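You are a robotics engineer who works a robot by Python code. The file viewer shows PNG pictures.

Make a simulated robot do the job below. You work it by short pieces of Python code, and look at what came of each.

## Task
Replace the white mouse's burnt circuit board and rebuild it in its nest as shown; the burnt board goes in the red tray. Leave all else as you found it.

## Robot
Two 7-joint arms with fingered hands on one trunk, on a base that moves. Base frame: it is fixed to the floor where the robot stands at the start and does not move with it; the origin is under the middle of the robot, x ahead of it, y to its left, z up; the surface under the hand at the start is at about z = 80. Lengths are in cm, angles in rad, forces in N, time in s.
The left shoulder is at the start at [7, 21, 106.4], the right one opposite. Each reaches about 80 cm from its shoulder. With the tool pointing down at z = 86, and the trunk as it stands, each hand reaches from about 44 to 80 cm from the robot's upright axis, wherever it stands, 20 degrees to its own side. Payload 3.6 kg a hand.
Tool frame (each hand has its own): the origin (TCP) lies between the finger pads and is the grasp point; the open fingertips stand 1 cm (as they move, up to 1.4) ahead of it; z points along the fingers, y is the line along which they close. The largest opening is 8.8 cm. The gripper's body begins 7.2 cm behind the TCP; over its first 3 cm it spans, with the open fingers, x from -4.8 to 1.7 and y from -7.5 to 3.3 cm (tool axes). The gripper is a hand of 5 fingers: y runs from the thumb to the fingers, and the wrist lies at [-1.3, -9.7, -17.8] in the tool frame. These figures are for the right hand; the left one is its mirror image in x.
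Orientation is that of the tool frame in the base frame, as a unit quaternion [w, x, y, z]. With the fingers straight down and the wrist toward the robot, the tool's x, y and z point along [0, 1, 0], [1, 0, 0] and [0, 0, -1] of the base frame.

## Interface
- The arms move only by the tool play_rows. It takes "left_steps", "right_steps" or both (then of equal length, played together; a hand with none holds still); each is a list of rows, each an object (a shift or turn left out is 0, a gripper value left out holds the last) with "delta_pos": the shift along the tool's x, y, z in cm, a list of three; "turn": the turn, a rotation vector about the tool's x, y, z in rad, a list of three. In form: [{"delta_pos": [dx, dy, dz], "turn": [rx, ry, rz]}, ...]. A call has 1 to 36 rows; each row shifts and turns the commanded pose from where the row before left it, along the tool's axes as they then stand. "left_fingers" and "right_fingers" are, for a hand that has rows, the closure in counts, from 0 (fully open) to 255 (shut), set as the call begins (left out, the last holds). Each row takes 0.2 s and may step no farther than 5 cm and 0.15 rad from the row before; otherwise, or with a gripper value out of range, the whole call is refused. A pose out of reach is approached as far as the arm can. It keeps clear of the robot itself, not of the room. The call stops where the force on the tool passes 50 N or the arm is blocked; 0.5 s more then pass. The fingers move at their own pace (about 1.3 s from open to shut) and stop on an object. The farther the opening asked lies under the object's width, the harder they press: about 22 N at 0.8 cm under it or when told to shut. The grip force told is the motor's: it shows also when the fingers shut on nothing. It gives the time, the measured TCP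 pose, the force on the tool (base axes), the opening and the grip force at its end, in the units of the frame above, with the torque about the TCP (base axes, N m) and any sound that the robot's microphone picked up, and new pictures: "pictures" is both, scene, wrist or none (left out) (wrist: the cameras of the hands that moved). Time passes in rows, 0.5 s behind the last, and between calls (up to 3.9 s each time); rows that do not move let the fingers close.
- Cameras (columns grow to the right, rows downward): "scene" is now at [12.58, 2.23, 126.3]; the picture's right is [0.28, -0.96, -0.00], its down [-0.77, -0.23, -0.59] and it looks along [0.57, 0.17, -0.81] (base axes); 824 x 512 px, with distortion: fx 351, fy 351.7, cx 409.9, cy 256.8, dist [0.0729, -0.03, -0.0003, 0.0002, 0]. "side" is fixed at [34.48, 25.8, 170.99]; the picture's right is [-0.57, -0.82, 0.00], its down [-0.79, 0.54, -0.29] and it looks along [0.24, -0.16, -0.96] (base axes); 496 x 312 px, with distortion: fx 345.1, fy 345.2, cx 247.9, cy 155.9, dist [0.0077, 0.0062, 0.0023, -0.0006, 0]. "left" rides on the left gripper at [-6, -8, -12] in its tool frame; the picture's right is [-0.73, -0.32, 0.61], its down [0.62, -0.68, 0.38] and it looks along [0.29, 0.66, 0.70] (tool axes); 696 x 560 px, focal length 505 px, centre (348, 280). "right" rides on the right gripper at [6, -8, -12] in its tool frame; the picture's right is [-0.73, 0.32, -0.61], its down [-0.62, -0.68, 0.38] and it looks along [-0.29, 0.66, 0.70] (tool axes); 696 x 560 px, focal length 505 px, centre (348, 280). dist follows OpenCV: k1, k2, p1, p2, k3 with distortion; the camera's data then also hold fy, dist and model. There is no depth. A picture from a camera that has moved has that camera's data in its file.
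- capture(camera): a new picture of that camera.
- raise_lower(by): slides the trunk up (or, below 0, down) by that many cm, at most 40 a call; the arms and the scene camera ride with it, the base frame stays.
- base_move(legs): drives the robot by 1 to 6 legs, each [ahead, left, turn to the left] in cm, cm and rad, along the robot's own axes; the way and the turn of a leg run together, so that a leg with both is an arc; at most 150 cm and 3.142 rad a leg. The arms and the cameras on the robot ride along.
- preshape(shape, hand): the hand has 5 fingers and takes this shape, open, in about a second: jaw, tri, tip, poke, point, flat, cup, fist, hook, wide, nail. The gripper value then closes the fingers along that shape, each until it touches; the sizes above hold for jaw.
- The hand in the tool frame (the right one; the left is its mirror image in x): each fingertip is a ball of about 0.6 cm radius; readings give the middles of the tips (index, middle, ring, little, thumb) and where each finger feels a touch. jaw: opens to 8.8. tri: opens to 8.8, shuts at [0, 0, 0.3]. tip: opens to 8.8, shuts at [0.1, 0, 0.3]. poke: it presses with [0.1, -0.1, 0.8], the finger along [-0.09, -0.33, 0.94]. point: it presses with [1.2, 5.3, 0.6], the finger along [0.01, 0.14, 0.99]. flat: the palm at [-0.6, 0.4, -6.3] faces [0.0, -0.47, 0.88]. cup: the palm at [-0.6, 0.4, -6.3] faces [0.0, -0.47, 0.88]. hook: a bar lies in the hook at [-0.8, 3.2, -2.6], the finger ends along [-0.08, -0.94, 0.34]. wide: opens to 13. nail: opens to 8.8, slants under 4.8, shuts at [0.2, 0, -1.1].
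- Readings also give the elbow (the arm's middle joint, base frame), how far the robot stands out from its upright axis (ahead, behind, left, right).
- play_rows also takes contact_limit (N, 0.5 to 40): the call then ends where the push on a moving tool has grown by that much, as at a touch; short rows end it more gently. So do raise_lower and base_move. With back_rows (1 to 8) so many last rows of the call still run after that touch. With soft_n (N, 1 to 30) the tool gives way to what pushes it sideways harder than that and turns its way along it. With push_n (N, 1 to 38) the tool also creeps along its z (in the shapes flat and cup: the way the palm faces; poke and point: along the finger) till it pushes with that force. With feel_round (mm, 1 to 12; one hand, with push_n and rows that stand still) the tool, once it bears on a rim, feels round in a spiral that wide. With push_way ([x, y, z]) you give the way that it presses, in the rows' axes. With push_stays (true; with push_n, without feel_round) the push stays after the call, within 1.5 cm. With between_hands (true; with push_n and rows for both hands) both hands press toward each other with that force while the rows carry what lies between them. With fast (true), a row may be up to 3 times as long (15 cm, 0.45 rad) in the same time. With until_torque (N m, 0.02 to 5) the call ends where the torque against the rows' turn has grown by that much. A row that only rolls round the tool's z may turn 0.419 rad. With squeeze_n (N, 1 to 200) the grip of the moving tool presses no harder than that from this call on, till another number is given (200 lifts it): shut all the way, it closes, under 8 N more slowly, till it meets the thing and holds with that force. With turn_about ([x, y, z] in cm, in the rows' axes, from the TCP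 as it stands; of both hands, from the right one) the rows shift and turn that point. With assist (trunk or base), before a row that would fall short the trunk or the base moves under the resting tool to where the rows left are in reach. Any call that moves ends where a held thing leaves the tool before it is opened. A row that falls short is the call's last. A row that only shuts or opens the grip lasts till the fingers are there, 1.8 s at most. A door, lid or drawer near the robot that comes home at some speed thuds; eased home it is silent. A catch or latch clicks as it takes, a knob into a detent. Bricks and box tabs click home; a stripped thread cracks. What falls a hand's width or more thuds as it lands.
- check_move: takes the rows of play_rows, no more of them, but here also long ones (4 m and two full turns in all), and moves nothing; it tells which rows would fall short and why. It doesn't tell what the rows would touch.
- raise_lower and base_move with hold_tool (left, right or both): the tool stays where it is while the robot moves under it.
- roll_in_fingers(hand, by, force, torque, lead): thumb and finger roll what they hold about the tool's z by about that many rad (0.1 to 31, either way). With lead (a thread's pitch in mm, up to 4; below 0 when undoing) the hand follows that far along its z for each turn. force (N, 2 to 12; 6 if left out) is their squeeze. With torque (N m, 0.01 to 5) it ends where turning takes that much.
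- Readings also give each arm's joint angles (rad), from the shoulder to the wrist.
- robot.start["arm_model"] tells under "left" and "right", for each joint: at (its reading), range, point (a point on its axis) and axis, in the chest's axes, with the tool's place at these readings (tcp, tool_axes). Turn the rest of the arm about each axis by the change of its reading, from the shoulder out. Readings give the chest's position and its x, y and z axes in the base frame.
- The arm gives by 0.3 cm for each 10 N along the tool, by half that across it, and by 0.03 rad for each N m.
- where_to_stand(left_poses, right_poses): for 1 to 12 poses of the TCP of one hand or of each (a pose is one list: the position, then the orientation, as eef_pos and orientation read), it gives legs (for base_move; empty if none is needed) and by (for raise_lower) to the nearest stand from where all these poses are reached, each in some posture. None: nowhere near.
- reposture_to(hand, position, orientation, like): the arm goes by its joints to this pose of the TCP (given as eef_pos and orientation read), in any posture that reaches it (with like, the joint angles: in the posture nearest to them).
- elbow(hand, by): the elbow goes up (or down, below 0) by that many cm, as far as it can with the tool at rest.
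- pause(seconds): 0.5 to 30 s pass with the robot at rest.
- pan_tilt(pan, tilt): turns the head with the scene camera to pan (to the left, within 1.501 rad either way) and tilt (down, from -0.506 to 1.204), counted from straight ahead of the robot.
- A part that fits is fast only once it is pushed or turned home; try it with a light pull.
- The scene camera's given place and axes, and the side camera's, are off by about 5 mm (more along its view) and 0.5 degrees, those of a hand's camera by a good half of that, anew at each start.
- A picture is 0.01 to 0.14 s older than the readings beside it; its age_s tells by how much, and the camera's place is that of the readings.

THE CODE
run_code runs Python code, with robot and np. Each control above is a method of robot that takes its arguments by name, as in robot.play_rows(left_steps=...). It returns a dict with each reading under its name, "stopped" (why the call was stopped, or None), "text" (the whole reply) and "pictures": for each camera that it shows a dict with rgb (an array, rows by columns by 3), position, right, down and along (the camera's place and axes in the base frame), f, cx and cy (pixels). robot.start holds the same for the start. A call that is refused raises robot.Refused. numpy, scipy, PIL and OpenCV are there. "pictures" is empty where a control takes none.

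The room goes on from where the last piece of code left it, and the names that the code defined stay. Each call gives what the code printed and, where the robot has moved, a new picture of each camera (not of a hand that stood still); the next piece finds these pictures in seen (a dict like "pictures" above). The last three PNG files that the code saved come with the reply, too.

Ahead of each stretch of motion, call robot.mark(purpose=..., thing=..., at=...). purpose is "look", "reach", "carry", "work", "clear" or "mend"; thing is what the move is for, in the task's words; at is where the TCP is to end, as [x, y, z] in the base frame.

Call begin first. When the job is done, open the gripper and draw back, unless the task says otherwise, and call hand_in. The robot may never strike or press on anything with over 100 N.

Request:
begin()

```text
The code runs in /workdir/runs/start0.
t: 0.0
left_eef_pos: [48.86, 29.06, 96.23]
left_orientation: [-0.001, 0.707, 0.707, -0.001]
left_contact_force: [-0.6, -0.2, -0.1]
left_wrist_torque: [-0.02, 0.0, 0.01]
left_finger_gap: 8.77
left_gripper_force: 0.0
left_shape: jaw
left_fingertips: [[-0.52, 4.95, 0.2], [0.86, 5.01, 0.23], [2.35, 5.01, 0.03], [3.61, 4.74, -1.63], [0.02, -4.97, 0.2]]
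left_joint angles: [1.412, 1.274, -1.122, 2.129, 1.21, -1.41, 0.834]
left_elbow: [18.38, 49.82, 105.86]
right_eef_pos: [54.04, -12.49, 101.34]
right_orientation: [-0.002, 0.708, 0.707, -0.001]
right_contact_force: [0.6, 0.7, -0.5]
right_wrist_torque: [0.0, -0.01, 0.0]
right_finger_gap: 8.78
right_gripper_force: 0.1
right_shape: jaw
right_fingertips: [[0.49, 4.93, 0.2], [-0.91, 4.99, 0.29], [-2.32, 4.99, 0.03], [-3.68, 4.81, -1.6], [-0.02, -5.04, 0.13]]
right_joint angles: [1.946, 0.726, -1.627, 1.885, -1.84, 1.412, -1.957]
right_elbow: [30.33, -39.12, 115.21]
trunk travel left (down, up): [-60.0, 34.0]
robot x, y, heading: [0.19, -0.09, -0.001]
stands out: [60.5, 26.7, 56.7, 45.5]
chest position: [0.27, 0.06, 106.46]
chest axes: [[1.0, 0.0, -0.0026], [0.0, 1.0, -0.0006], [0.0026, 0.0006, 1.0]]
head pan, tilt: [0.288, 0.935]
at 0 s; pictures: scene, right, left, side
```

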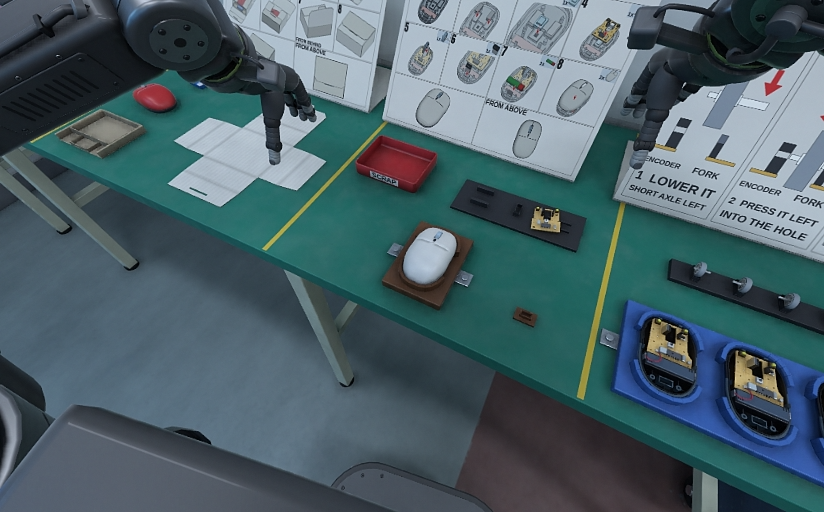

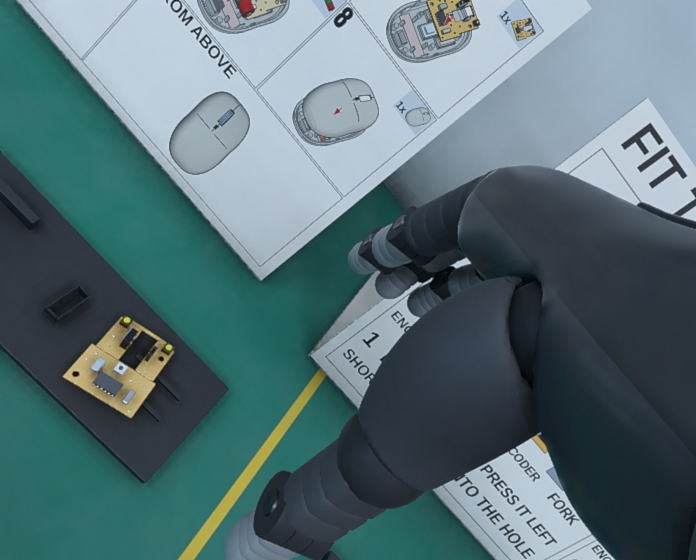

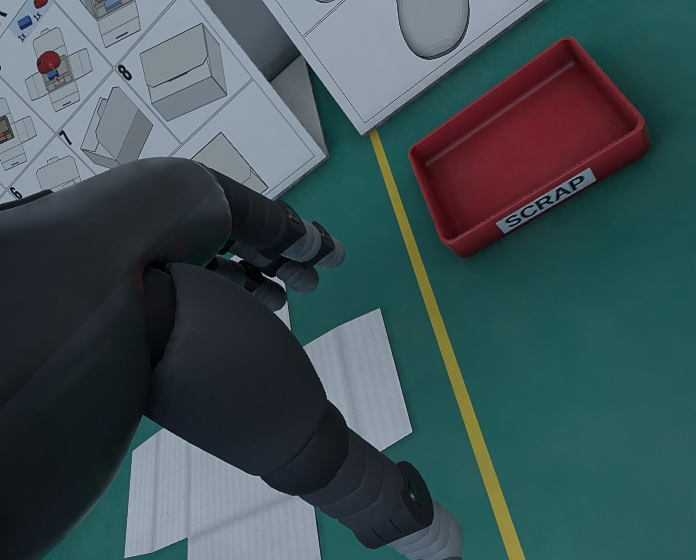

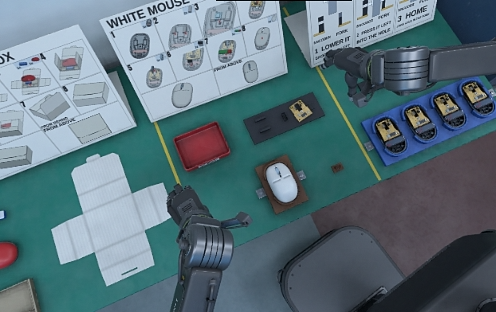

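```python
from PIL import Image
import cv2, os
print(robot.start.keys())
P=robot.start['pictures']
for k,v in P.items():
    print(k,{a:(b if a!='rgb' else b.shape) for a,b in v.items()})
def crop(pic,box,s,name):
    im=Image.fromarray(pic['rgb'] if isinstance(pic,dict) else pic).crop(box)
    im=im.resize((int(im.width*s),int(im.height*s)),Image.LANCZOS); im.save(name); return name
crop(P['scene'],(370,0,650,190),4,'a.png')
crop(P['scene'],(350,130,620,340),4,'b.png')
crop(P['side'],(90,0,370,220),4,'c.png')
print(robot.start['arm_model'])
```

```text
dict_keys(['stopped', 'text', 't', 'left_eef_pos', 'left_orientation', 'left_contact_force', 'left_wrist_torque', 'left_finger_gap', 'left_gripper_force', 'left_shape', 'left_fingertips', 'left_joint angles', 'left_elbow', 'right_eef_pos', 'right_orientation', 'right_contact_force', 'right_wrist_torque', 'right_finger_gap', 'right_gripper_force', 'right_shape', 'right_fingertips', 'right_joint angles', 'right_elbow', 'trunk travel left (down, up)', 'robot x, y, heading', 'stands out', 'chest position', 'chest axes', 'head pan, tilt', 'pictures', 'arm_model'])
scene {'position': array([ 12.58,   2.23, 126.3 ]), 'right': array([ 2.843e-01, -9.587e-01, -2.000e-04]), 'down': array([-0.7736, -0.2293, -0.5907]), 'along': array([ 0.5663,  0.168 , -0.8069]), 'f': 351.0, 'cx': 409.9, 'cy': 256.8, 'fy': 351.7, 'dist': array([ 0.0729, -0.03  , -0.0003,  0.0002,  0.    ]), 'model': 'radial', 'age_s': 0.038, 'rgb': (512, 824, 3)}
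right {'position': array([ 46.03,  -6.5 , 113.39]), 'right': array([ 0.323 , -0.7253,  0.6079]), 'down': array([-0.6822, -0.6236, -0.3816]), 'along': array([ 0.6559, -0.2915, -0.6963]), 'f': 504.9, 'cx': 348.0, 'cy': 280.0, 'age_s': 0.032, 'rgb': (560, 696, 3)}
left {'position': array([ 40.92,  22.96, 108.11]), 'right': array([-0.3238, -0.7259, -0.6069]), 'down': array([-0.6827,  0.6233, -0.3814]), 'along': array([ 0.6551,  0.2908, -0.6974]), 'f': 504.9, 'cx': 348.0, 'cy': 280.0, 'age_s': 0.046, 'rgb': (560, 696, 3)}
side {'position': array([ 34.48,  25.8 , 170.99]), 'right': array([-0.5676, -0.8233,  0.    ]), 'down': array([-0.7885,  0.5436, -0.2876]), 'along': array([ 0.2368, -0.1632, -0.9578]), 'f': 345.1, 'cx': 247.9, 'cy': 155.9, 'fy': 345.2, 'dist': array([ 0.0077,  0.0062,  0.0023, -0.0006,  0.    ]), 'model': 'radial', 'age_s': 0.051, 'rgb': (312, 496, 3)}
{'left': {'at': [1.41267, 1.27357, -1.12207, 2.13, 1.20934, -1.41075, 0.83427], 'range': [[-1.15192, 2.96706], [-0.40143, 2.56563], [-2.56563, 2.56563], [0.03491, 2.51327], [-2.86234, 2.86234], [-1.41372, 1.41372], [-3.00197, 3.00197]], 'point': [[6.72, 14.17, 0.04], [6.72, 20.96, 0.05], [9.38, 29.76, -0.37], [18.27, 49.53, -0.47], [26.22, 44.67, 2.43], [38.6, 30.19, 7.85], [41.93, 30.2, 3.47]], 'axis': [[0.0, -1.0, -0.0006], [0.1549, -0.0006, 0.9879], [-0.2893, -0.9562, 0.0448], [0.2702, -0.1264, -0.9545], [-0.625, 0.731, -0.2738], [-0.5895, -0.6719, -0.4484], [-0.6049, -0.0009, 0.7963]], 'slides': [False, False, False, False, False, False, False], 'tcp': [48.36, 28.95, -9.9], 'tool_axes': [[-0.0007, 1.0, 0.0006], [1.0, 0.0007, 0.0038], [0.0038, 0.0006, -1.0]]}, 'right': {'at': [1.94657, 0.72676, -1.62577, 1.88478, -1.83923, 1.41249, -1.95651], 'range': [[-1.15192, 2.96706], [-0.40143, 2.56563], [-2.56563, 2.56563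], [0.03491, 2.51327], [-2.86234, 2.86234], [-1.41372, 1.41372], [-3.00197, 3.00197]], 'point': [[6.72, -14.3, 0.02], [6.72, -21.09, 0.02], [13.11, -27.21, 2.56], [29.88, -39.31, 9.04], [36.02, -31.96, 10.91], [43.76, -13.84, 12.89], [47.09, -13.84, 8.51]], 'axis': [[0.0, -1.0, -0.0006], [0.3695, 0.0006, -0.9292], [0.6944, -0.6647, 0.2757], [-0.335, 0.0405, 0.9414], [0.3913, 0.9148, 0.0999], [-0.7376, 0.3766, -0.5605], [0.6052, 0.0004, -0.7961]], 'slides': [False, False, False, False, False, False, False], 'tcp': [53.53, -12.57, -4.85], 'tool_axes': [[0.0001, 1.0, 0.0006], [1.0, -0.0001, 0.0042], [0.0042, 0.0006, -1.0]]}}
at 0 s; pictures: a.png, b.png, c.png
```

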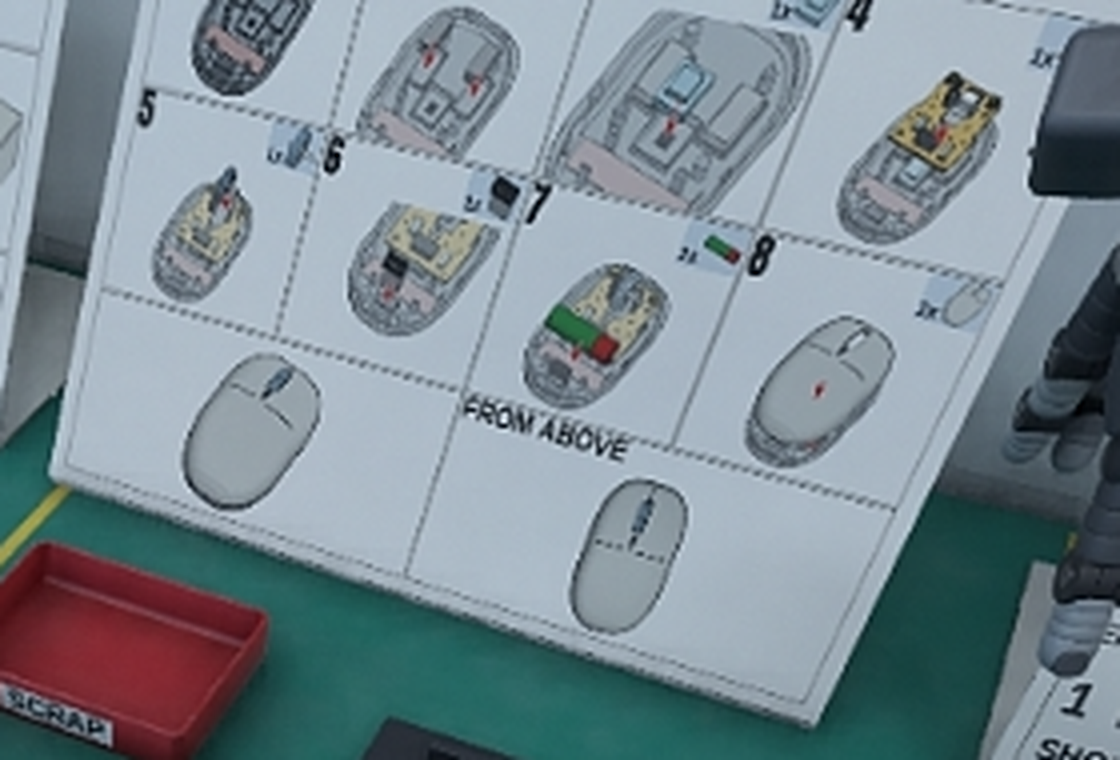

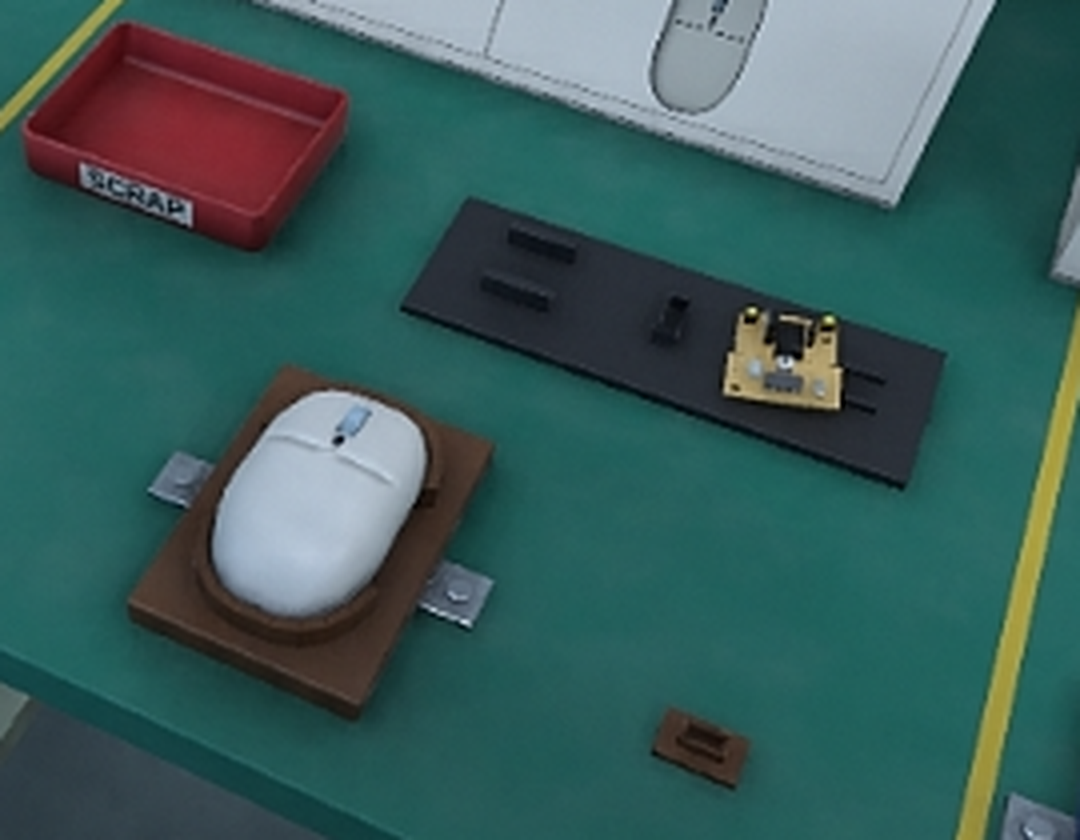

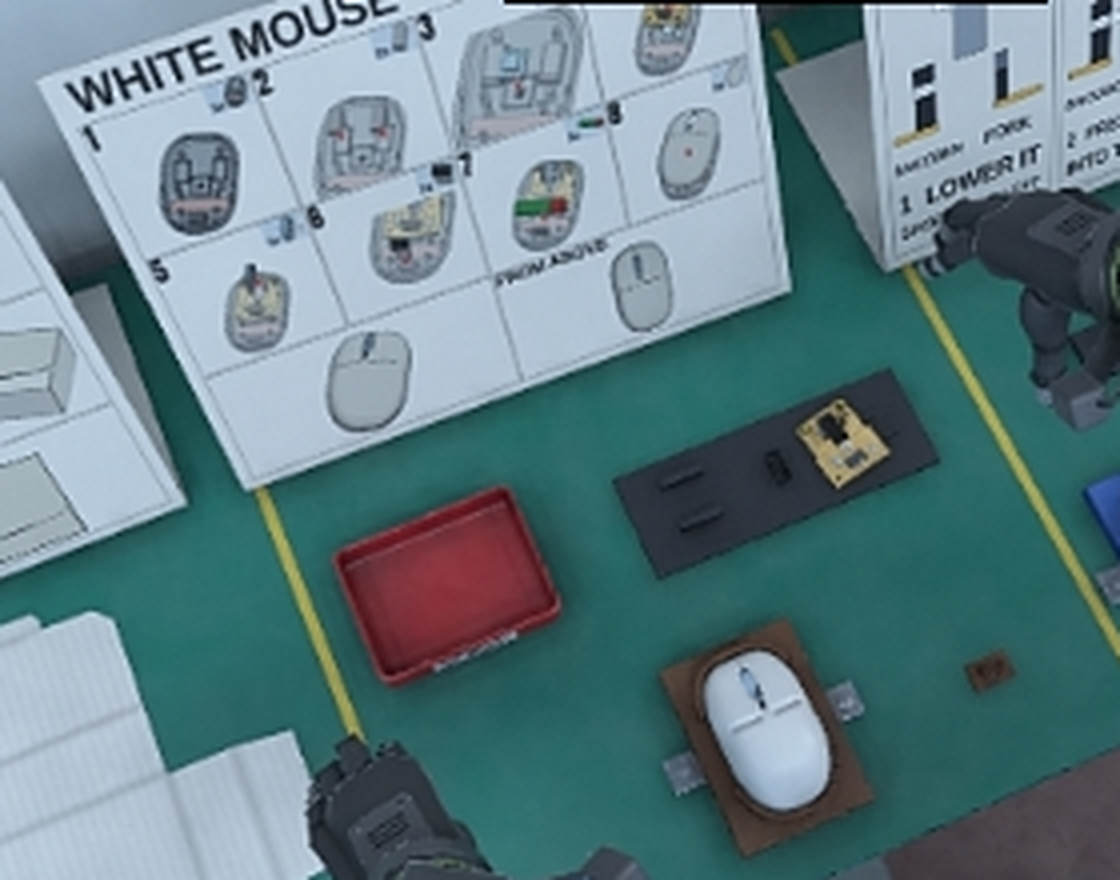

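```python
robot.mark(purpose="look", thing="white mouse instruction sheet", at=[54.04,-12.49,101.34])
r=robot.pan_tilt(pan=0.1, tilt=0.55)
print(r['text'])
S=r['pictures']['scene']
Image.fromarray(S['rgb']).save('a.png')
```

```text
t: 1.3
left_eef_pos: [48.87, 29.09, 96.24]
left_orientation: [0.0, 0.707, 0.707, -0.001]
left_contact_force: [0.4, 0.5, 0.6]
left_wrist_torque: [-0.04, 0.03, -0.03]
left_finger_gap: 8.77
left_gripper_force: 0.0
left_shape: jaw
left_fingertips: [[-0.52, 4.95, 0.2], [0.86, 5.01, 0.23], [2.35, 5.01, 0.03], [3.61, 4.74, -1.63], [0.02, -4.97, 0.2]]
left_joint angles: [1.414, 1.274, -1.122, 2.128, 1.211, -1.41, 0.833]
left_elbow: [18.38, 49.82, 105.86]
right_eef_pos: [54.06, -12.45, 101.38]
right_orientation: [-0.001, 0.708, 0.707, -0.002]
right_contact_force: [-0.1, 0.4, 0.0]
right_wrist_torque: [-0.03, 0.0, -0.02]
right_finger_gap: 8.78
right_gripper_force: 0.1
right_shape: jaw
right_fingertips: [[0.49, 4.93, 0.2], [-0.91, 4.99, 0.29], [-2.32, 4.99, 0.03], [-3.68, 4.81, -1.6], [-0.02, -5.04, 0.13]]
right_joint angles: [1.948, 0.724, -1.625, 1.883, -1.838, 1.414, -1.958]
right_elbow: [30.33, -39.12, 115.21]
trunk travel left (down, up): [-60.0, 34.0]
robot x, y, heading: [0.19, -0.09, -0.001]
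stands out: [60.5, 26.7, 56.7, 45.4]
chest position: [0.27, 0.06, 106.46]
chest axes: [[1.0, 0.0, -0.0026], [0.0, 1.0, -0.0006], [0.0026, 0.0006, 1.0]]
head pan, tilt: [0.101, 0.552]
at 1 s; pictures: scene, side, a.png
```

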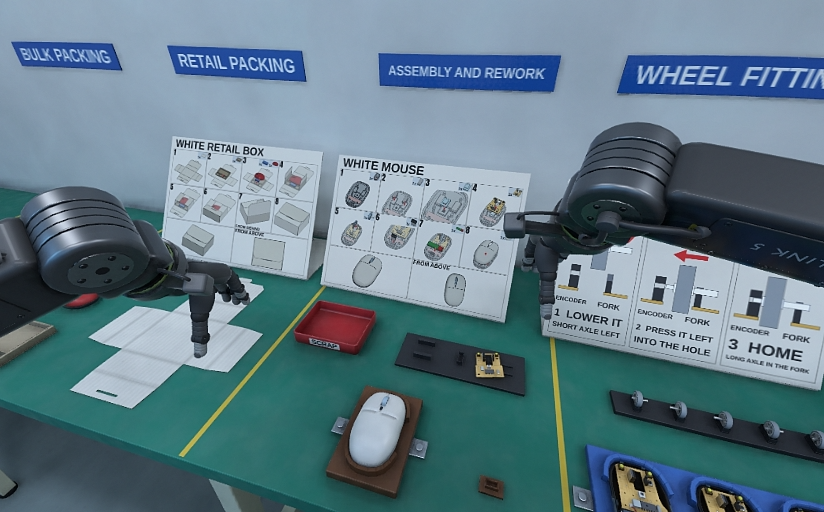

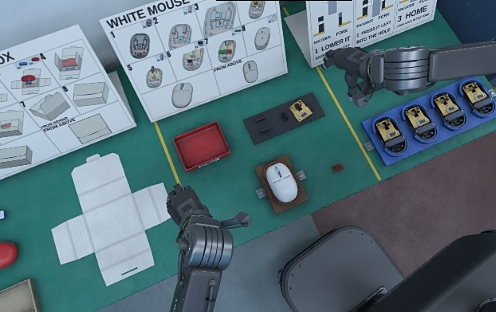

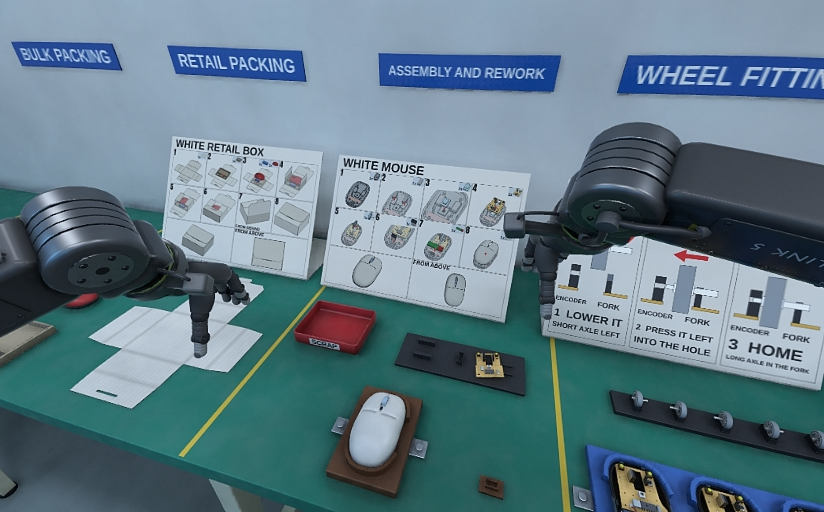

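```python
S1=S
crop(S,(320,150,540,320),5.5,'a.png')
crop(P['right'],(150,0,580,200),2.8,'b.png')
crop(P['right'],(20,260,220,440),5.5,'c.png')
```

```text
at 1 s; pictures: a.png, b.png, c.png
```

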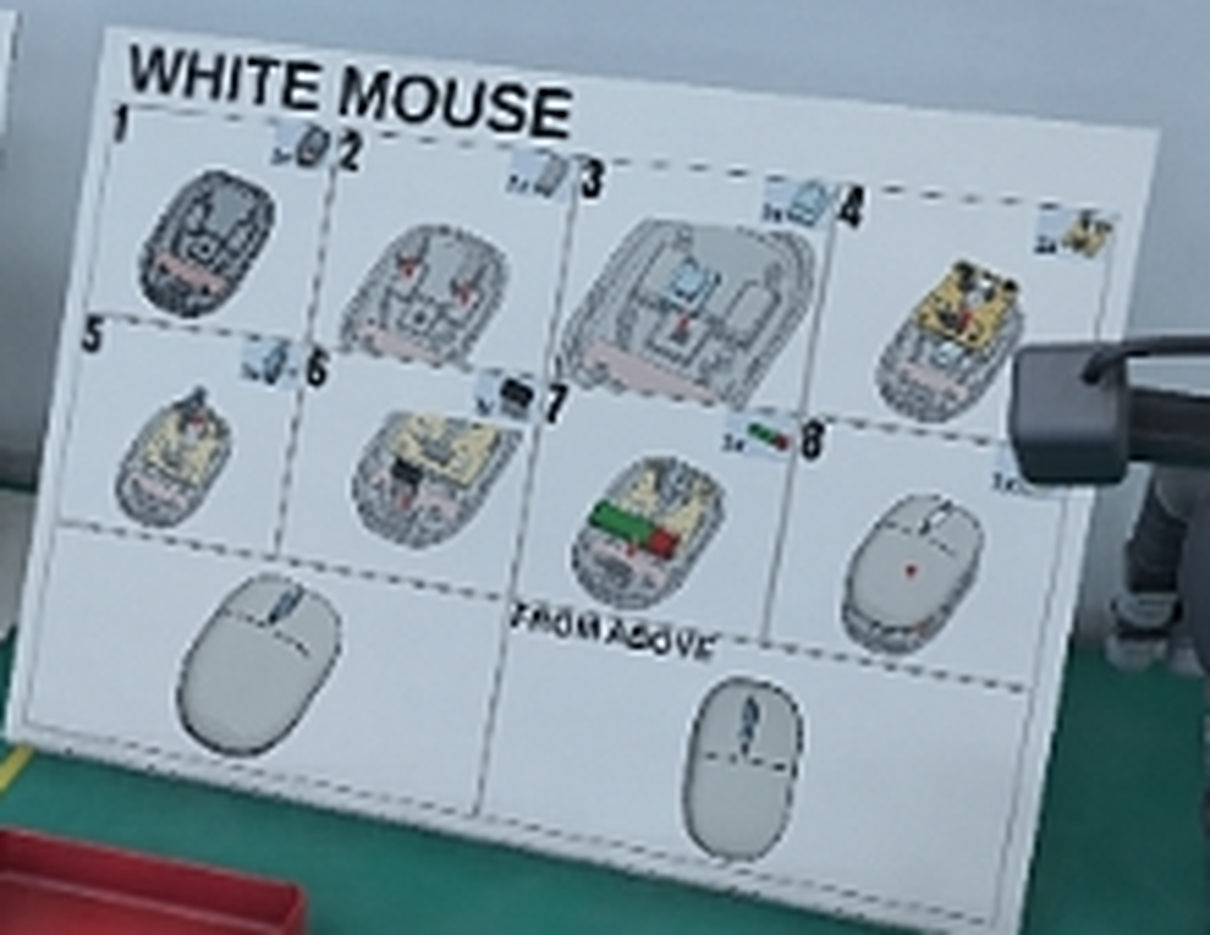

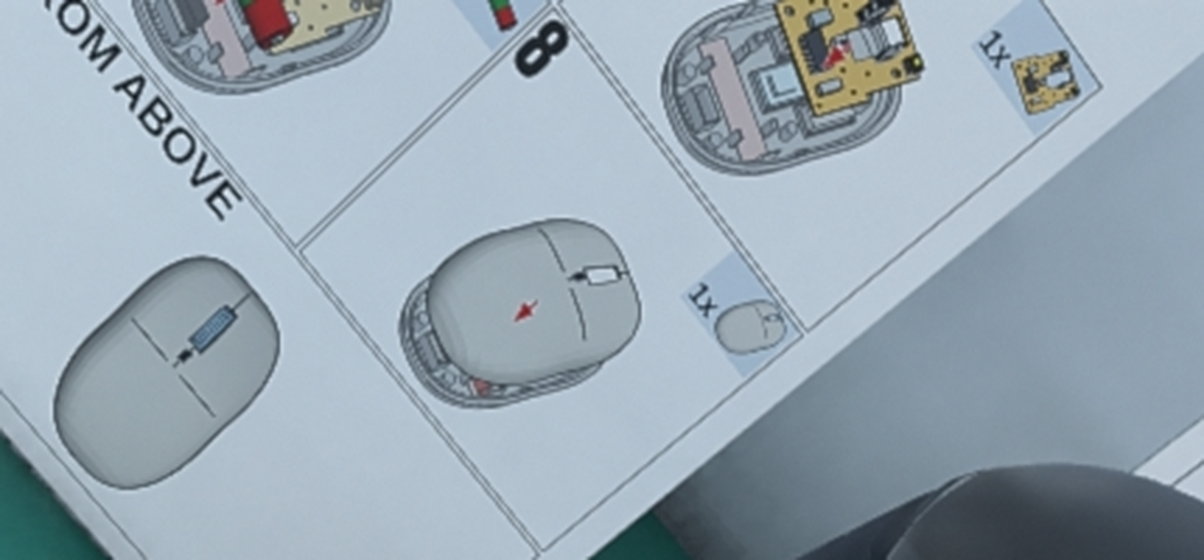

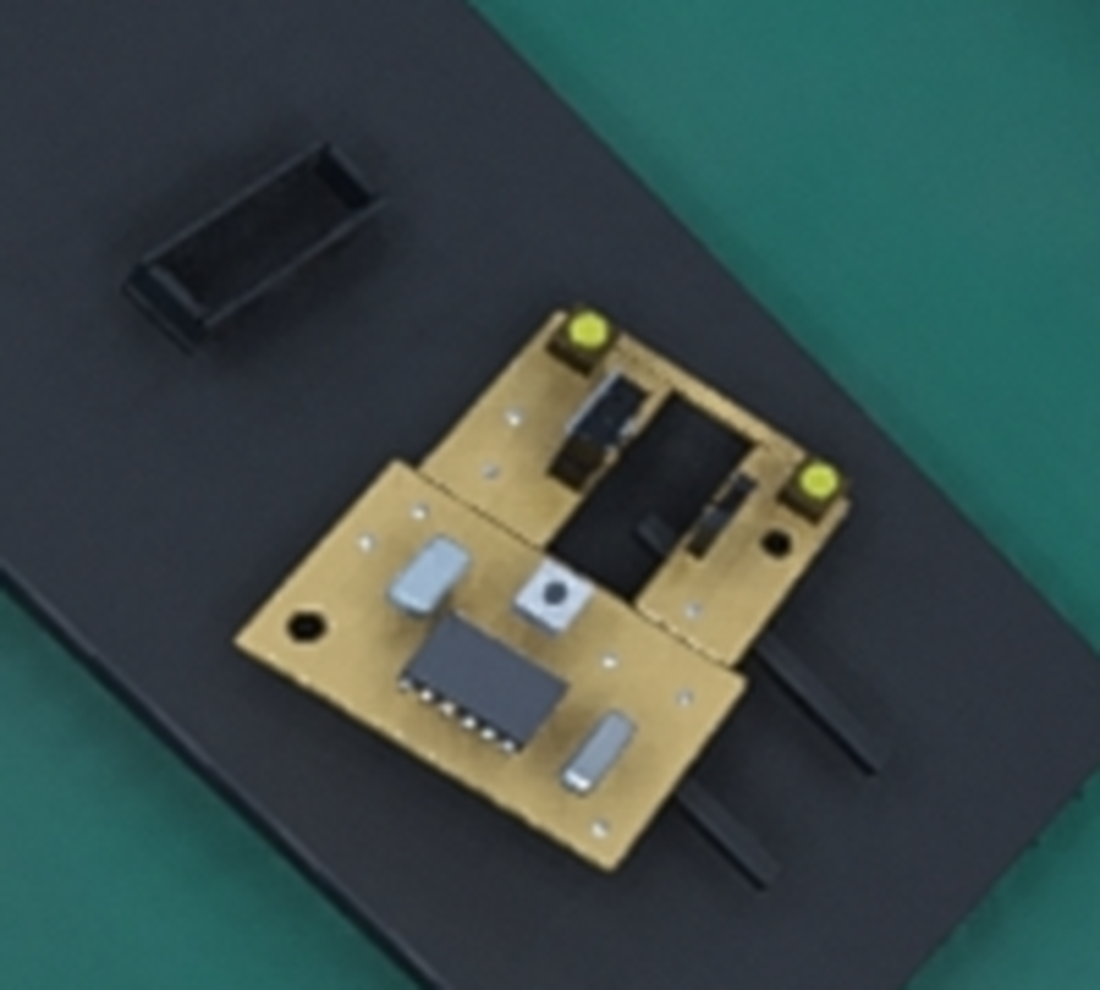

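```python
from scipy.spatial.transform import Rotation as Rot
def Kof(p):
    return np.array([[p['f'],0,p['cx']],[0,p.get('fy',p['f']),p['cy']],[0,0,1.]])
def Rof(p):
    M=np.array([p['right'],p['down'],p['along']],float)
    u,s,vt=np.linalg.svd(M); return u@vt
def ray(p,uv):
    d=p.get('dist',None)
    n=cv2.undistortPoints(np.array([[uv]],float),Kof(p),None if d is None else np.array(d,float)).ravel()
    v=Rof(p).T@np.array([n[0],n[1],1.]); return np.array(p['position'],float),v/np.linalg.norm(v)
def onz(p,uv,z):
    o,v=ray(p,uv); return o+v*(z-o[2])/v[2]
def proj(p,X):
    X=np.atleast_2d(np.array(X,float))
    Xc=(Rof(p)@(X-np.array(p['position'])).T).T
    d=p.get('dist',None)
    uv,_=cv2.projectPoints(Xc,np.zeros(3),np.zeros(3),Kof(p),None if d is None else np.array(d,float))
    return uv.reshape(-1,2)
def tri(obs):
    A=np.zeros((3,3));b=np.zeros(3);rs=[]
    for p,uv in obs:
        o,v=ray(p,uv);M=np.eye(3)-np.outer(v,v);A+=M;b+=M@o;rs.append((o,M))
    X=np.linalg.solve(A,b)
    return X,[round(float(np.linalg.norm(M@(X-o))),2) for o,M in rs]
np.set_printoptions(precision=2,suppress=True,linewidth=150)
S0=P['scene'];D0=P['side'];R0=P['right'];L0=P['left']
def b0(x,y): return (350+x/4-0.375,130+y/4-0.375)
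def c0(x,y): return (90+x/4-0.375,0+y/4-0.375)
# mat corners
for nm,s,d in [('mat FL',(470,199),(613,480)),('mat NL',(402,306),(660,576)),('mat FR',(946,353),(889,369)),('mat NR',(905,484),(939,461)),
  ('nest FL',(287,367),(662,669)),('nest FR',(495,445),(788,619)),('nest NR',(358,705),(873,799)),('nest NL',(129,602),(745,854)),
  ('wheel',(356,418),(750,683)),('brown',(703,738),(990,668)),('tray FL',(125,24),(334,553)),('tray FR',(347,95),(508,488)),('tray NR',(263,220),(560,605)),('tray NL',(25,127),(388,680))]:
    print(nm,tri([(S0,b0(*s)),(D0,c0(*d))]))
print('matFR',tri([(S0,b0(946,353)),(D0,c0(889,369)),(R0,(228,389))]))
print('matNR',tri([(S0,b0(905,484)),(D0,c0(939,461)),(R0,(144,481))]))
def rc(x,y): return (20+x/5.5-0.41,260+y/5.5-0.41)
for nm,s,rr in [('swL',(751,314),(588,330)),('swR',(828,321),(818,481)),('bNL',(724,394),(236,639)),('bNR',(840,408),(609,869)),('hole',(735,387),(306,627))]:
    print(nm,tri([(S0,b0(*s)),(R0,rc(*rr))]))
```

```text
mat FL (array([66.33,  5.98, 80.11]), [0.63, 0.63])
mat NL (array([58.44,  7.45, 80.18]), [0.74, 0.74])
mat FR (array([ 62.43, -15.81,  79.71]), [0.43, 0.43])
mat NR (array([ 54.68, -14.39,  79.46]), [0.45, 0.45])
nest FL (array([52.66, 11.3 , 81.06]), [0.76, 0.76])
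nest FR (array([50.86,  2.05, 80.95]), [0.57, 0.57])
nest NR (array([37.74,  4.66, 80.55]), [0.57, 0.57])
nest NL (array([39.39, 13.91, 81.14]), [0.77, 0.77])
wheel (array([48.15,  7.49, 83.99]), [0.59, 0.59])
brown (array([40.54, -7.68, 79.49]), [0.51, 0.51])
tray FL (array([71.65, 25.2 , 82.49]), [0.78, 0.78])
tray FR (array([68.93, 12.89, 82.78]), [0.68, 0.68])
tray NR (array([60.02, 14.55, 82.14]), [0.72, 0.72])
tray NL (array([61.77, 26.77, 83.22]), [0.71, 0.71])
matFR (array([ 62.11, -15.73,  79.86]), [0.41, 0.54, 0.36])
matNR (array([ 54.16, -14.12,  80.02]), [0.37, 0.64, 0.39])
swL (array([61.33, -7.08, 80.53]), [0.17, 0.17])
swR (array([ 61.14, -10.19,  81.18]), [0.21, 0.21])
bNL (array([56.21, -6.35, 80.61]), [0.14, 0.14])
bNR (array([ 56.02, -10.82,  81.39]), [0.16, 0.16])
hole (array([56.69, -6.78, 80.64]), [0.18, 0.18])
at 1 s; pictures: none, as the robot has not moved
```

```python
crop(S0,(620,240,824,450),5,'a.png')
crop(S1,(530,220,824,400),4,'b.png')
crop(S0,(380,210,560,340),6,'c.png')
```

```text
at 1 s; pictures: a.png, b.png, c.png
```

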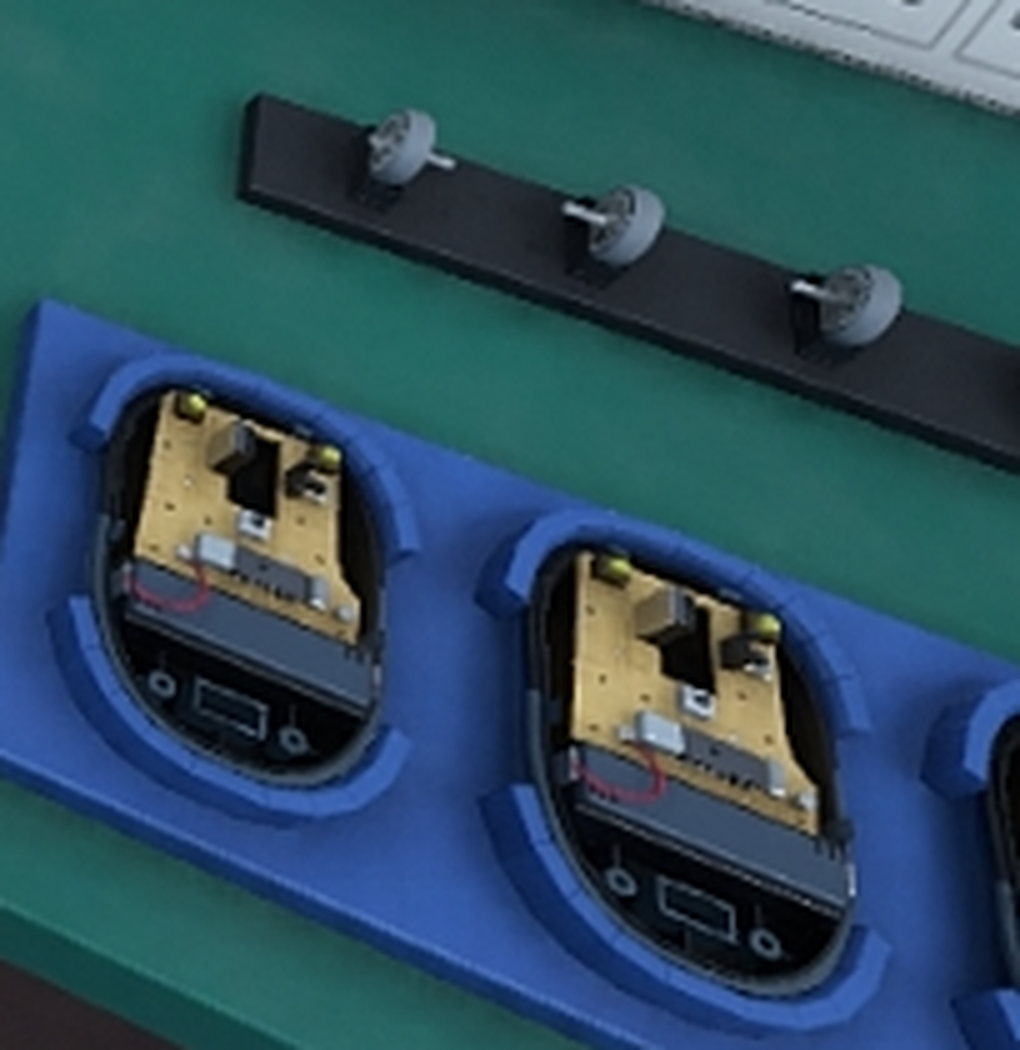

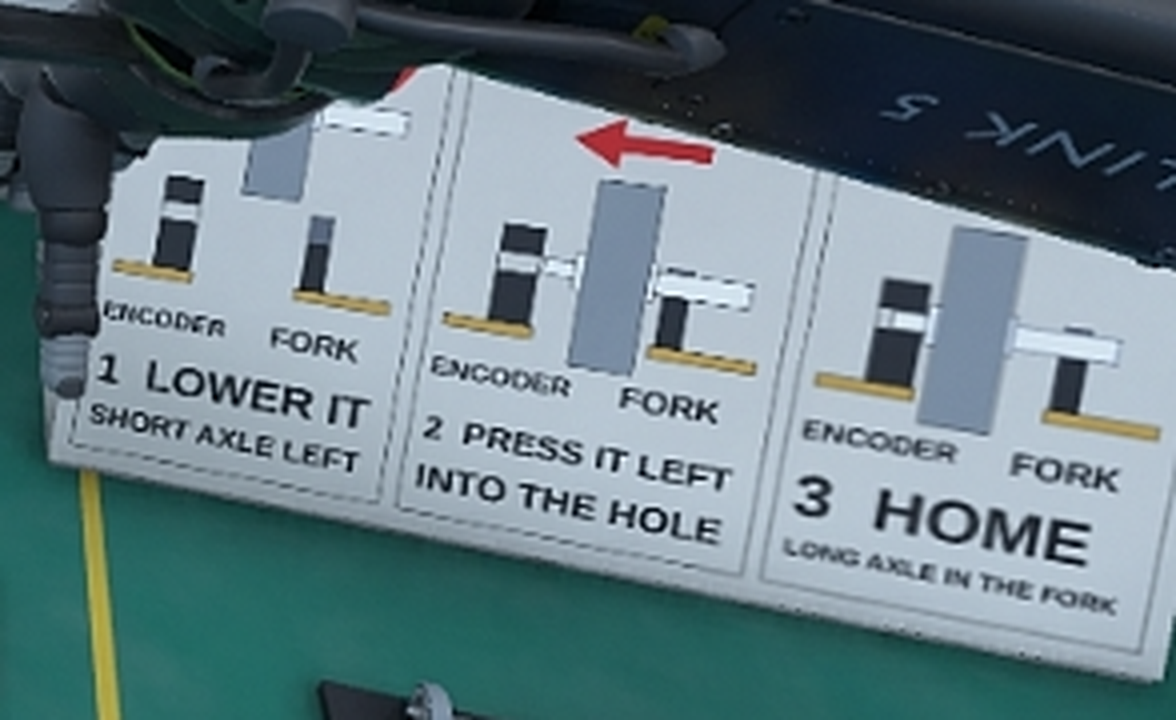

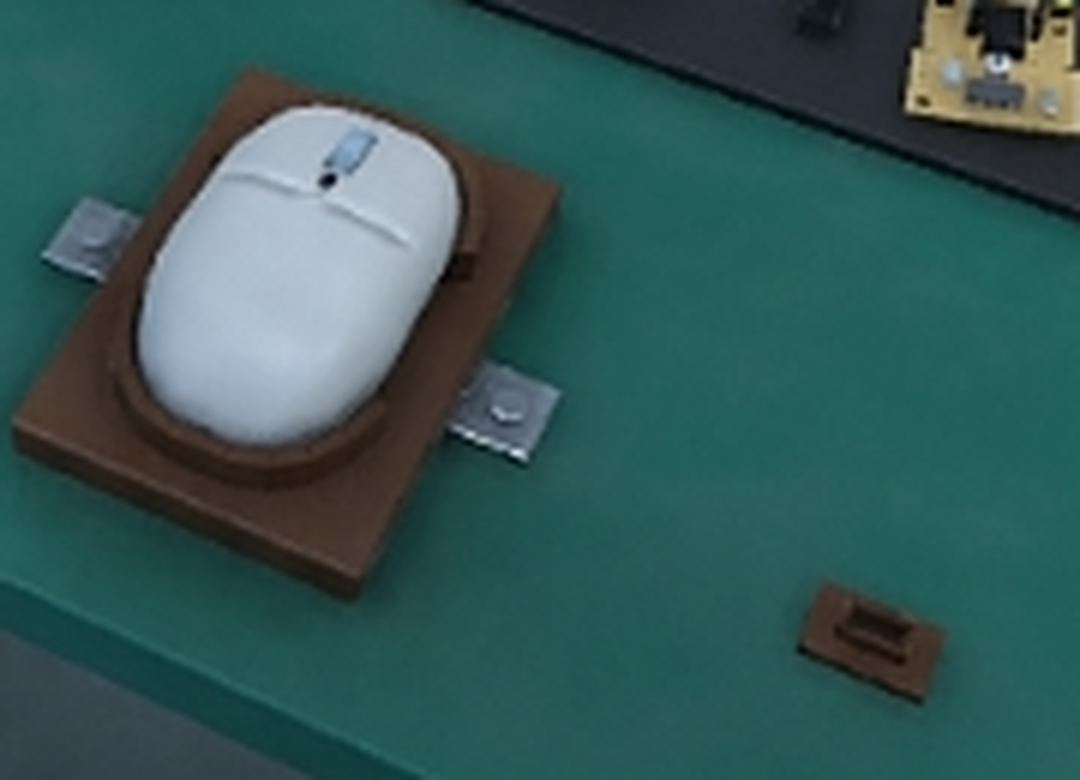

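```python
from scipy.spatial.transform import Slerp
from scipy.optimize import least_squares
def q2R(q): return Rot.from_quat([q[1],q[2],q[3],q[0]]).as_matrix()
def R2q(R):
    q=Rot.from_matrix(R).as_quat(); return [float(q[3]),float(q[0]),float(q[1]),float(q[2])]
def Rdown(yaw_deg):
    a=np.radians(yaw_deg); y=np.array([np.cos(a),np.sin(a),0]); z=np.array([0,0,-1.]); return np.column_stack([np.cross(y,z),y,z])
last=r
def pose(h,rr=None):
    rr=rr or last
    return np.array(rr[h+'_eef_pos'],float),q2R(rr[h+'_orientation'])
def rows_between(p0,Ra,wps,step=4.0,rstep=0.13,nmin=1):
    rows=[];pc,Rc=np.array(p0,float),Ra
    for w in wps:
        p1,Rb=np.array(w[0],float),w[1]
        ang=np.linalg.norm(Rot.from_matrix(Rc.T@Rb).as_rotvec())
        n=max(nmin,int(np.ceil(np.linalg.norm(p1-pc)/step-1e-6)),int(np.ceil(ang/rstep-1e-6)))
        if len(w)>2: n=max(n,w[2])
        rv=Rot.from_matrix(Rc.T@Rb).as_rotvec()/n
        dp=(p1-pc)/n
        for i in range(n):
            rows.append({'delta_pos':[float(x) for x in Rc.T@dp],'turn':[float(x) for x in rv]})
            Rc=Rc@Rot.from_rotvec(rv).as_matrix(); pc=pc+dp
    return rows
AM=robot.start['arm_model']
def fk(h,q,rr=None):
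    rr=rr or last
    m=AM[h];T=np.eye(4);pts=[]
    for i in range(7):
        a=np.array(m['axis'][i]);a=a/np.linalg.norm(a);p=np.array(m['point'][i])
        pts.append(T[:3,:3]@p+T[:3,3])
        Ri=Rot.from_rotvec(a*(q[i]-m['at'][i])).as_matrix();Ti=np.eye(4);Ti[:3,:3]=Ri;Ti[:3,3]=p-Ri@p;T=T@Ti
    C=np.array(rr['chest axes']).T;c=np.array(rr['chest position'])
    tcp=C@(T[:3,:3]@np.array(m['tcp'])+T[:3,3])+c
    return tcp,C@T[:3,:3]@np.array(m['tool_axes']).T,np.array([C@x+c for x in pts])
def ik(h,p,R,q0=None,off=np.zeros(3)):
    q0=np.array(q0 if q0 is not None else last[h+'_joint angles']);rg=np.array(AM[h]['range'])
    mid=rg.mean(1);hw=(rg[:,1]-rg[:,0])/2
    def f(q):
        t,Rr,_=fk(h,q)
        return np.r_[(t+off-p),20*Rot.from_matrix(Rr.T@R).as_rotvec(),0.05*((q-mid)/hw)**3]
    s=least_squares(f,np.clip(q0,rg[:,0]+1e-3,rg[:,1]-1e-3),bounds=(rg[:,0],rg[:,1]))
    return s.x,np.linalg.norm(s.fun[:6])
HEAD=-11.0
for h,p,yaw in [('left',(45,8,82.5),-101),('left',(45,8,92),-101),('left',(45,8,82.5),-11),('left',(65,20,84),-101),('left',(45,20,82),-101),('right',(45,8,82.5),79),('right',(48,7,82.5),-11),('right',(58,-8,81),90),('right',(60,-3.5,82),79),('right',(62,2,81),-11)]:
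    q,e=ik(h,np.array(p),Rdown(yaw))
    p0,R0_=pose(h)
    rows=rows_between(p0,R0_,[(p,Rdown(yaw))])
    c=robot.check_move(**{h+'_steps':rows})
    print(h,p,yaw,q,round(e,3),'elbow',fk(h,q)[2][3],'\n   ',c['text'][:400])
```

```text
left (45, 8, 82.5) -101 [ 1.46  0.78 -1.62  1.8   1.96 -1.01 -0.9 ] 0.0 elbow [ 30.68  40.54 103.74] 
    every row is in reach
left fingertips at the last pose, as now bent (base frame): [[43.5, 3.2, 82.3], [44.9, 2.8, 82.2], [46.2, 2.6, 82.5], [47.6, 2.5, 84.1], [45.9, 12.8, 82.5]]
left (45, 8, 92) -101 [ 1.72  0.79 -1.66  1.82  2.15 -1.1  -0.86] 0.0 elbow [ 30.51  40.67 109.78] 
    every row is in reach
left fingertips at the last pose, as now bent (base frame): [[43.5, 3.2, 91.8], [44.9, 2.8, 91.7], [46.2, 2.6, 92.0], [47.5, 2.5, 93.6], [45.9, 12.8, 92.0]]
left (45, 8, 82.5) -11 [ 1.81  0.67 -2.06  2.25  0.8  -1.14  1.65] 0.0 elbow [ 32.27  37.98 111.31] 
    every row is in reach
left fingertips at the last pose, as now bent (base frame): [[49.6, 6.5, 82.3], [50.0, 7.9, 82.2], [50.3, 9.2, 82.5], [50.3, 10.6, 84.1], [40.0, 8.9, 82.4]]
left (65, 20, 84) -101 [ 1.64  0.31 -2.28  0.46  2.86 -1.41 -1.82] 1.616 elbow [ 36.98  28.12 106.64] 
    left hand would fall short: row 14 (row 14: joint 6 at its end (1 is at the shoulder); short by 1.4 cm and 0.105 rad; no clear posture reaches the last pose from here; it does with the base 10.0 cm ahead and 0.0 to the left; it does with the tool turned by [0.297, -0.436, 0.0] rad about the base axes; with assist the robot looks for a place from which the rows are in reach)
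left fingertips at the 
left (45, 20, 82) -101 [ 1.49  1.05 -1.67  1.77  2.11 -1.12 -1.23] 0.0 elbow [ 24.71  46.18 104.69] 
    every row is in reach
left fingertips at the last pose, as now bent (base frame): [[43.5, 15.2, 81.8], [44.9, 14.8, 81.7], [46.2, 14.6, 82.0], [47.6, 14.5, 83.6], [45.9, 24.8, 81.9]]
right (45, 8, 82.5) 79 [ 1.77  0.31 -2.    1.8  -1.57  0.53 -3.  ] 0.698 elbow [ 36.66 -27.91 111.19] 
    right hand would fall short: row 11 (row 11: joint 7 at its end (1 is at the shoulder); short by 1.2 cm and 0.052 rad; another posture of the arm reaches the last pose; with assist the robot looks for a place from which the rows are in reach)
right fingertips at the last pose, as now bent (base frame): [[45.4, 12.9, 82.2], [46.8, 12.7, 82.1], [48.2, 12.4, 82.4], [49.4, 12.0, 84.0], [44.0, 3.1, 82.
right (48, 7, 82.5) -11 [ 2.   -0.09 -2.19  1.75 -1.88  1.15 -1.01] 0.0 elbow [ 35.32 -15.9  117.46] 
    every row is in reach
right fingertips at the last pose, as now bent (base frame): [[52.8, 6.5, 82.3], [52.7, 5.1, 82.1], [52.4, 3.8, 82.4], [52.0, 2.5, 84.0], [43.0, 7.9, 82.3]]
right (58, -8, 81) 90 [ 1.86  0.33 -2.57  1.23 -2.86 -0.75 -1.88] 4.027 elbow [ 35.95 -29.53 112.69] 
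    right hand would fall short: row 8, 9, 10, 11, 12, 13 (row 8: joint 7 at its end (1 is at the shoulder); short by 1.7 cm and 0.122 rad; another posture of the arm reaches the last pose; with assist the robot looks for a place from which the rows are in reach)
right fingertips at the last pose, as now bent (base frame): [[57.5, -3.1, 80.7], [58.9, -3.0, 80.6], [60.3, -3.0, 81.0], [61.6, -3.2, 82.6]
right (60, -3.5, 82) 79 [ 1.98  0.31 -2.47  1.63 -1.57  0.1  -3.  ] 7.183 elbow [ 35.18 -28.72 116.26] 
    right hand would fall short: row 7, 8, 9, 10, 11 (row 7: joint 7 at its end (1 is at the shoulder); short by 0.4 cm and 0.017 rad; another posture of the arm reaches the last pose; with assist the robot looks for a place from which the rows are in reach)
right fingertips at the last pose, as now bent (base frame): [[60.4, 1.4, 81.8], [61.8, 1.2, 81.7], [63.2, 0.9, 82.0], [64.4, 0.5, 83.6], [59.0, 
right (62, 2, 81) -11 [ 1.72  0.06 -2.07  1.27 -1.98  1.08 -1.52] 0.0 elbow [ 37.64 -20.31 109.62] 
    every row is in reach
right fingertips at the last pose, as now bent (base frame): [[66.9, 1.5, 80.8], [66.7, 0.1, 80.7], [66.4, -1.2, 81.0], [66.0, -2.5, 82.6], [57.1, 2.9, 80.9]]
at 1 s; pictures: scene, side
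```

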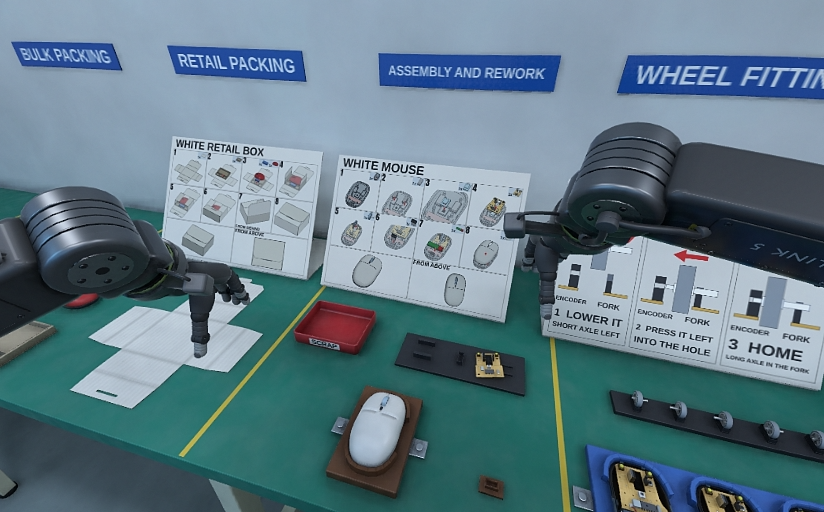

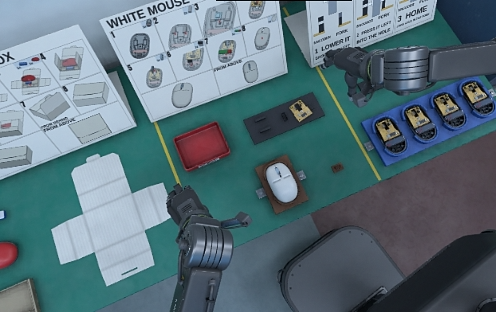

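```python
LOG=[]
def show(r,hs=('left',)):
    for h in hs:
        R=q2R(r[h+'_orientation']); yaw=np.degrees(np.arctan2(R[1,1],R[0,1]))
        print(h,'pos',r[h+'_eef_pos'],'yaw %.1f'%yaw,'z',R[:,2].round(3).tolist(),'F',r[h+'_contact_force'],'T',r[h+'_wrist_torque'],'gap',r[h+'_finger_gap'],'grip',r[h+'_gripper_force'],r[h+'_shape'])
        print('   tips',r[h+'_fingertips'],'q',r[h+'_joint angles'])
    std=('t:','left_eef','left_ori','left_contact','left_wrist','left_finger_gap','left_fingertips','left_grip','left_shape','left_joint','left_elbow','right_eef','right_ori','right_contact','right_wrist','right_finger_gap','right_fingertips','right_grip','right_shape','right_joint','right_elbow','trunk travel','robot x','stands out','chest','head pan')
    ex=[l for l in r['text'].split('\n') if not l.startswith(std)]
    print('   t',r['t'],'stopped',r['stopped'],'|',' | '.join(ex))
def play(h,rows,fingers=None,quiet=False,**kw):
    global last
    a={h+'_steps':rows}
    if fingers is not None: a[h+'_fingers']=int(fingers)
    last=robot.play_rows(**a,**kw); LOG.append(last)
    if not quiet: show(last,(h,))
    return last
def go(h,wps,fingers=None,step=4.0,rstep=0.13,**kw):
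    p0,Ra=pose(h)
    return play(h,rows_between(p0,Ra,wps,step,rstep),fingers,**kw)
PIC={}
def snap(cam,name):
    c=robot.capture(camera=cam); p=dict(c['pictures'][cam])
    for h in ('left','right'):
        if h+'_eef_pos' in c: p[h+'_pose']=pose(h,c); p[h+'_tips']=np.array(c[h+'_fingertips'])
        else: p[h+'_pose']=pose(h); p[h+'_tips']=np.array(last[h+'_fingertips'])
    PIC[name]=p; return p
robot.mark(purpose="reach", thing="white mouse's top shell", at=[50,12.5,92])
last=robot.pan_tilt(pan=0.12,tilt=0.92)
S2=last['pictures']['scene']
go('left',[((50,12.5,92),Rdown(-101))])
p=snap('left','L1'); print({k:v for k,v in p.items() if k!='rgb'})
```

```text
left pos [49.85, 12.35, 91.97] yaw -101.0 z [-0.004, 0.0, -1.0] F [-0.1, 0.3, 0.3] T [-0.01, 0.01, 0.0] gap 8.77 grip 0.0 jaw
   tips [[-0.52, 4.95, 0.2], [0.86, 5.01, 0.23], [2.35, 5.01, 0.03], [3.61, 4.74, -1.63], [0.02, -4.97, 0.2]] q [1.524, 0.782, -1.396, 1.599, 2.068, -1.337, -0.977]
   t 6.3 stopped None | left joints allow a turn about the tool's z of: [0.524, -3.316]
{'position': array([ 45.73,  21.41, 103.92]), 'right': array([-0.65,  0.46, -0.6 ]), 'down': array([ 0.74,  0.55, -0.39]), 'along': array([ 0.16, -0.7 , -0.7 ]), 'f': 504.9, 'cx': 348.0, 'cy': 280.0, 'age_s': 0.032, 'left_pose': (array([49.85, 12.35, 91.97]), array([[ 0.98, -0.19, -0.  ],
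       [-0.19, -0.98,  0.  ],
       [-0.  ,  0.  , -1.  ]])), 'left_tips': array([[-0.52,  4.95,  0.2 ],
       [ 0.86,  5.01,  0.23],
       [ 2.35,  5.01,  0.03],
       [ 3.61,  4.74, -1.63],
       [ 0.02, -4.97,  0.2 ]]), 'right_pose': (array([ 54.23, -12.37, 101.27]), array([[ 0.,  1., -0.],
       [ 1., -0.,  0.],
       [ 0., -0., -1.]])), 'right_tips': array([[ 0.49,  4.93,  0.2 ],
       [-0.91,  4.99,  0.29],
       [-2.32,  4.99,  0.03],
       [-3.68,  4.81, -1.6 ],
       [-0.02, -5.04,  0.13]])}
at 6 s; pictures: scene, left, side
```

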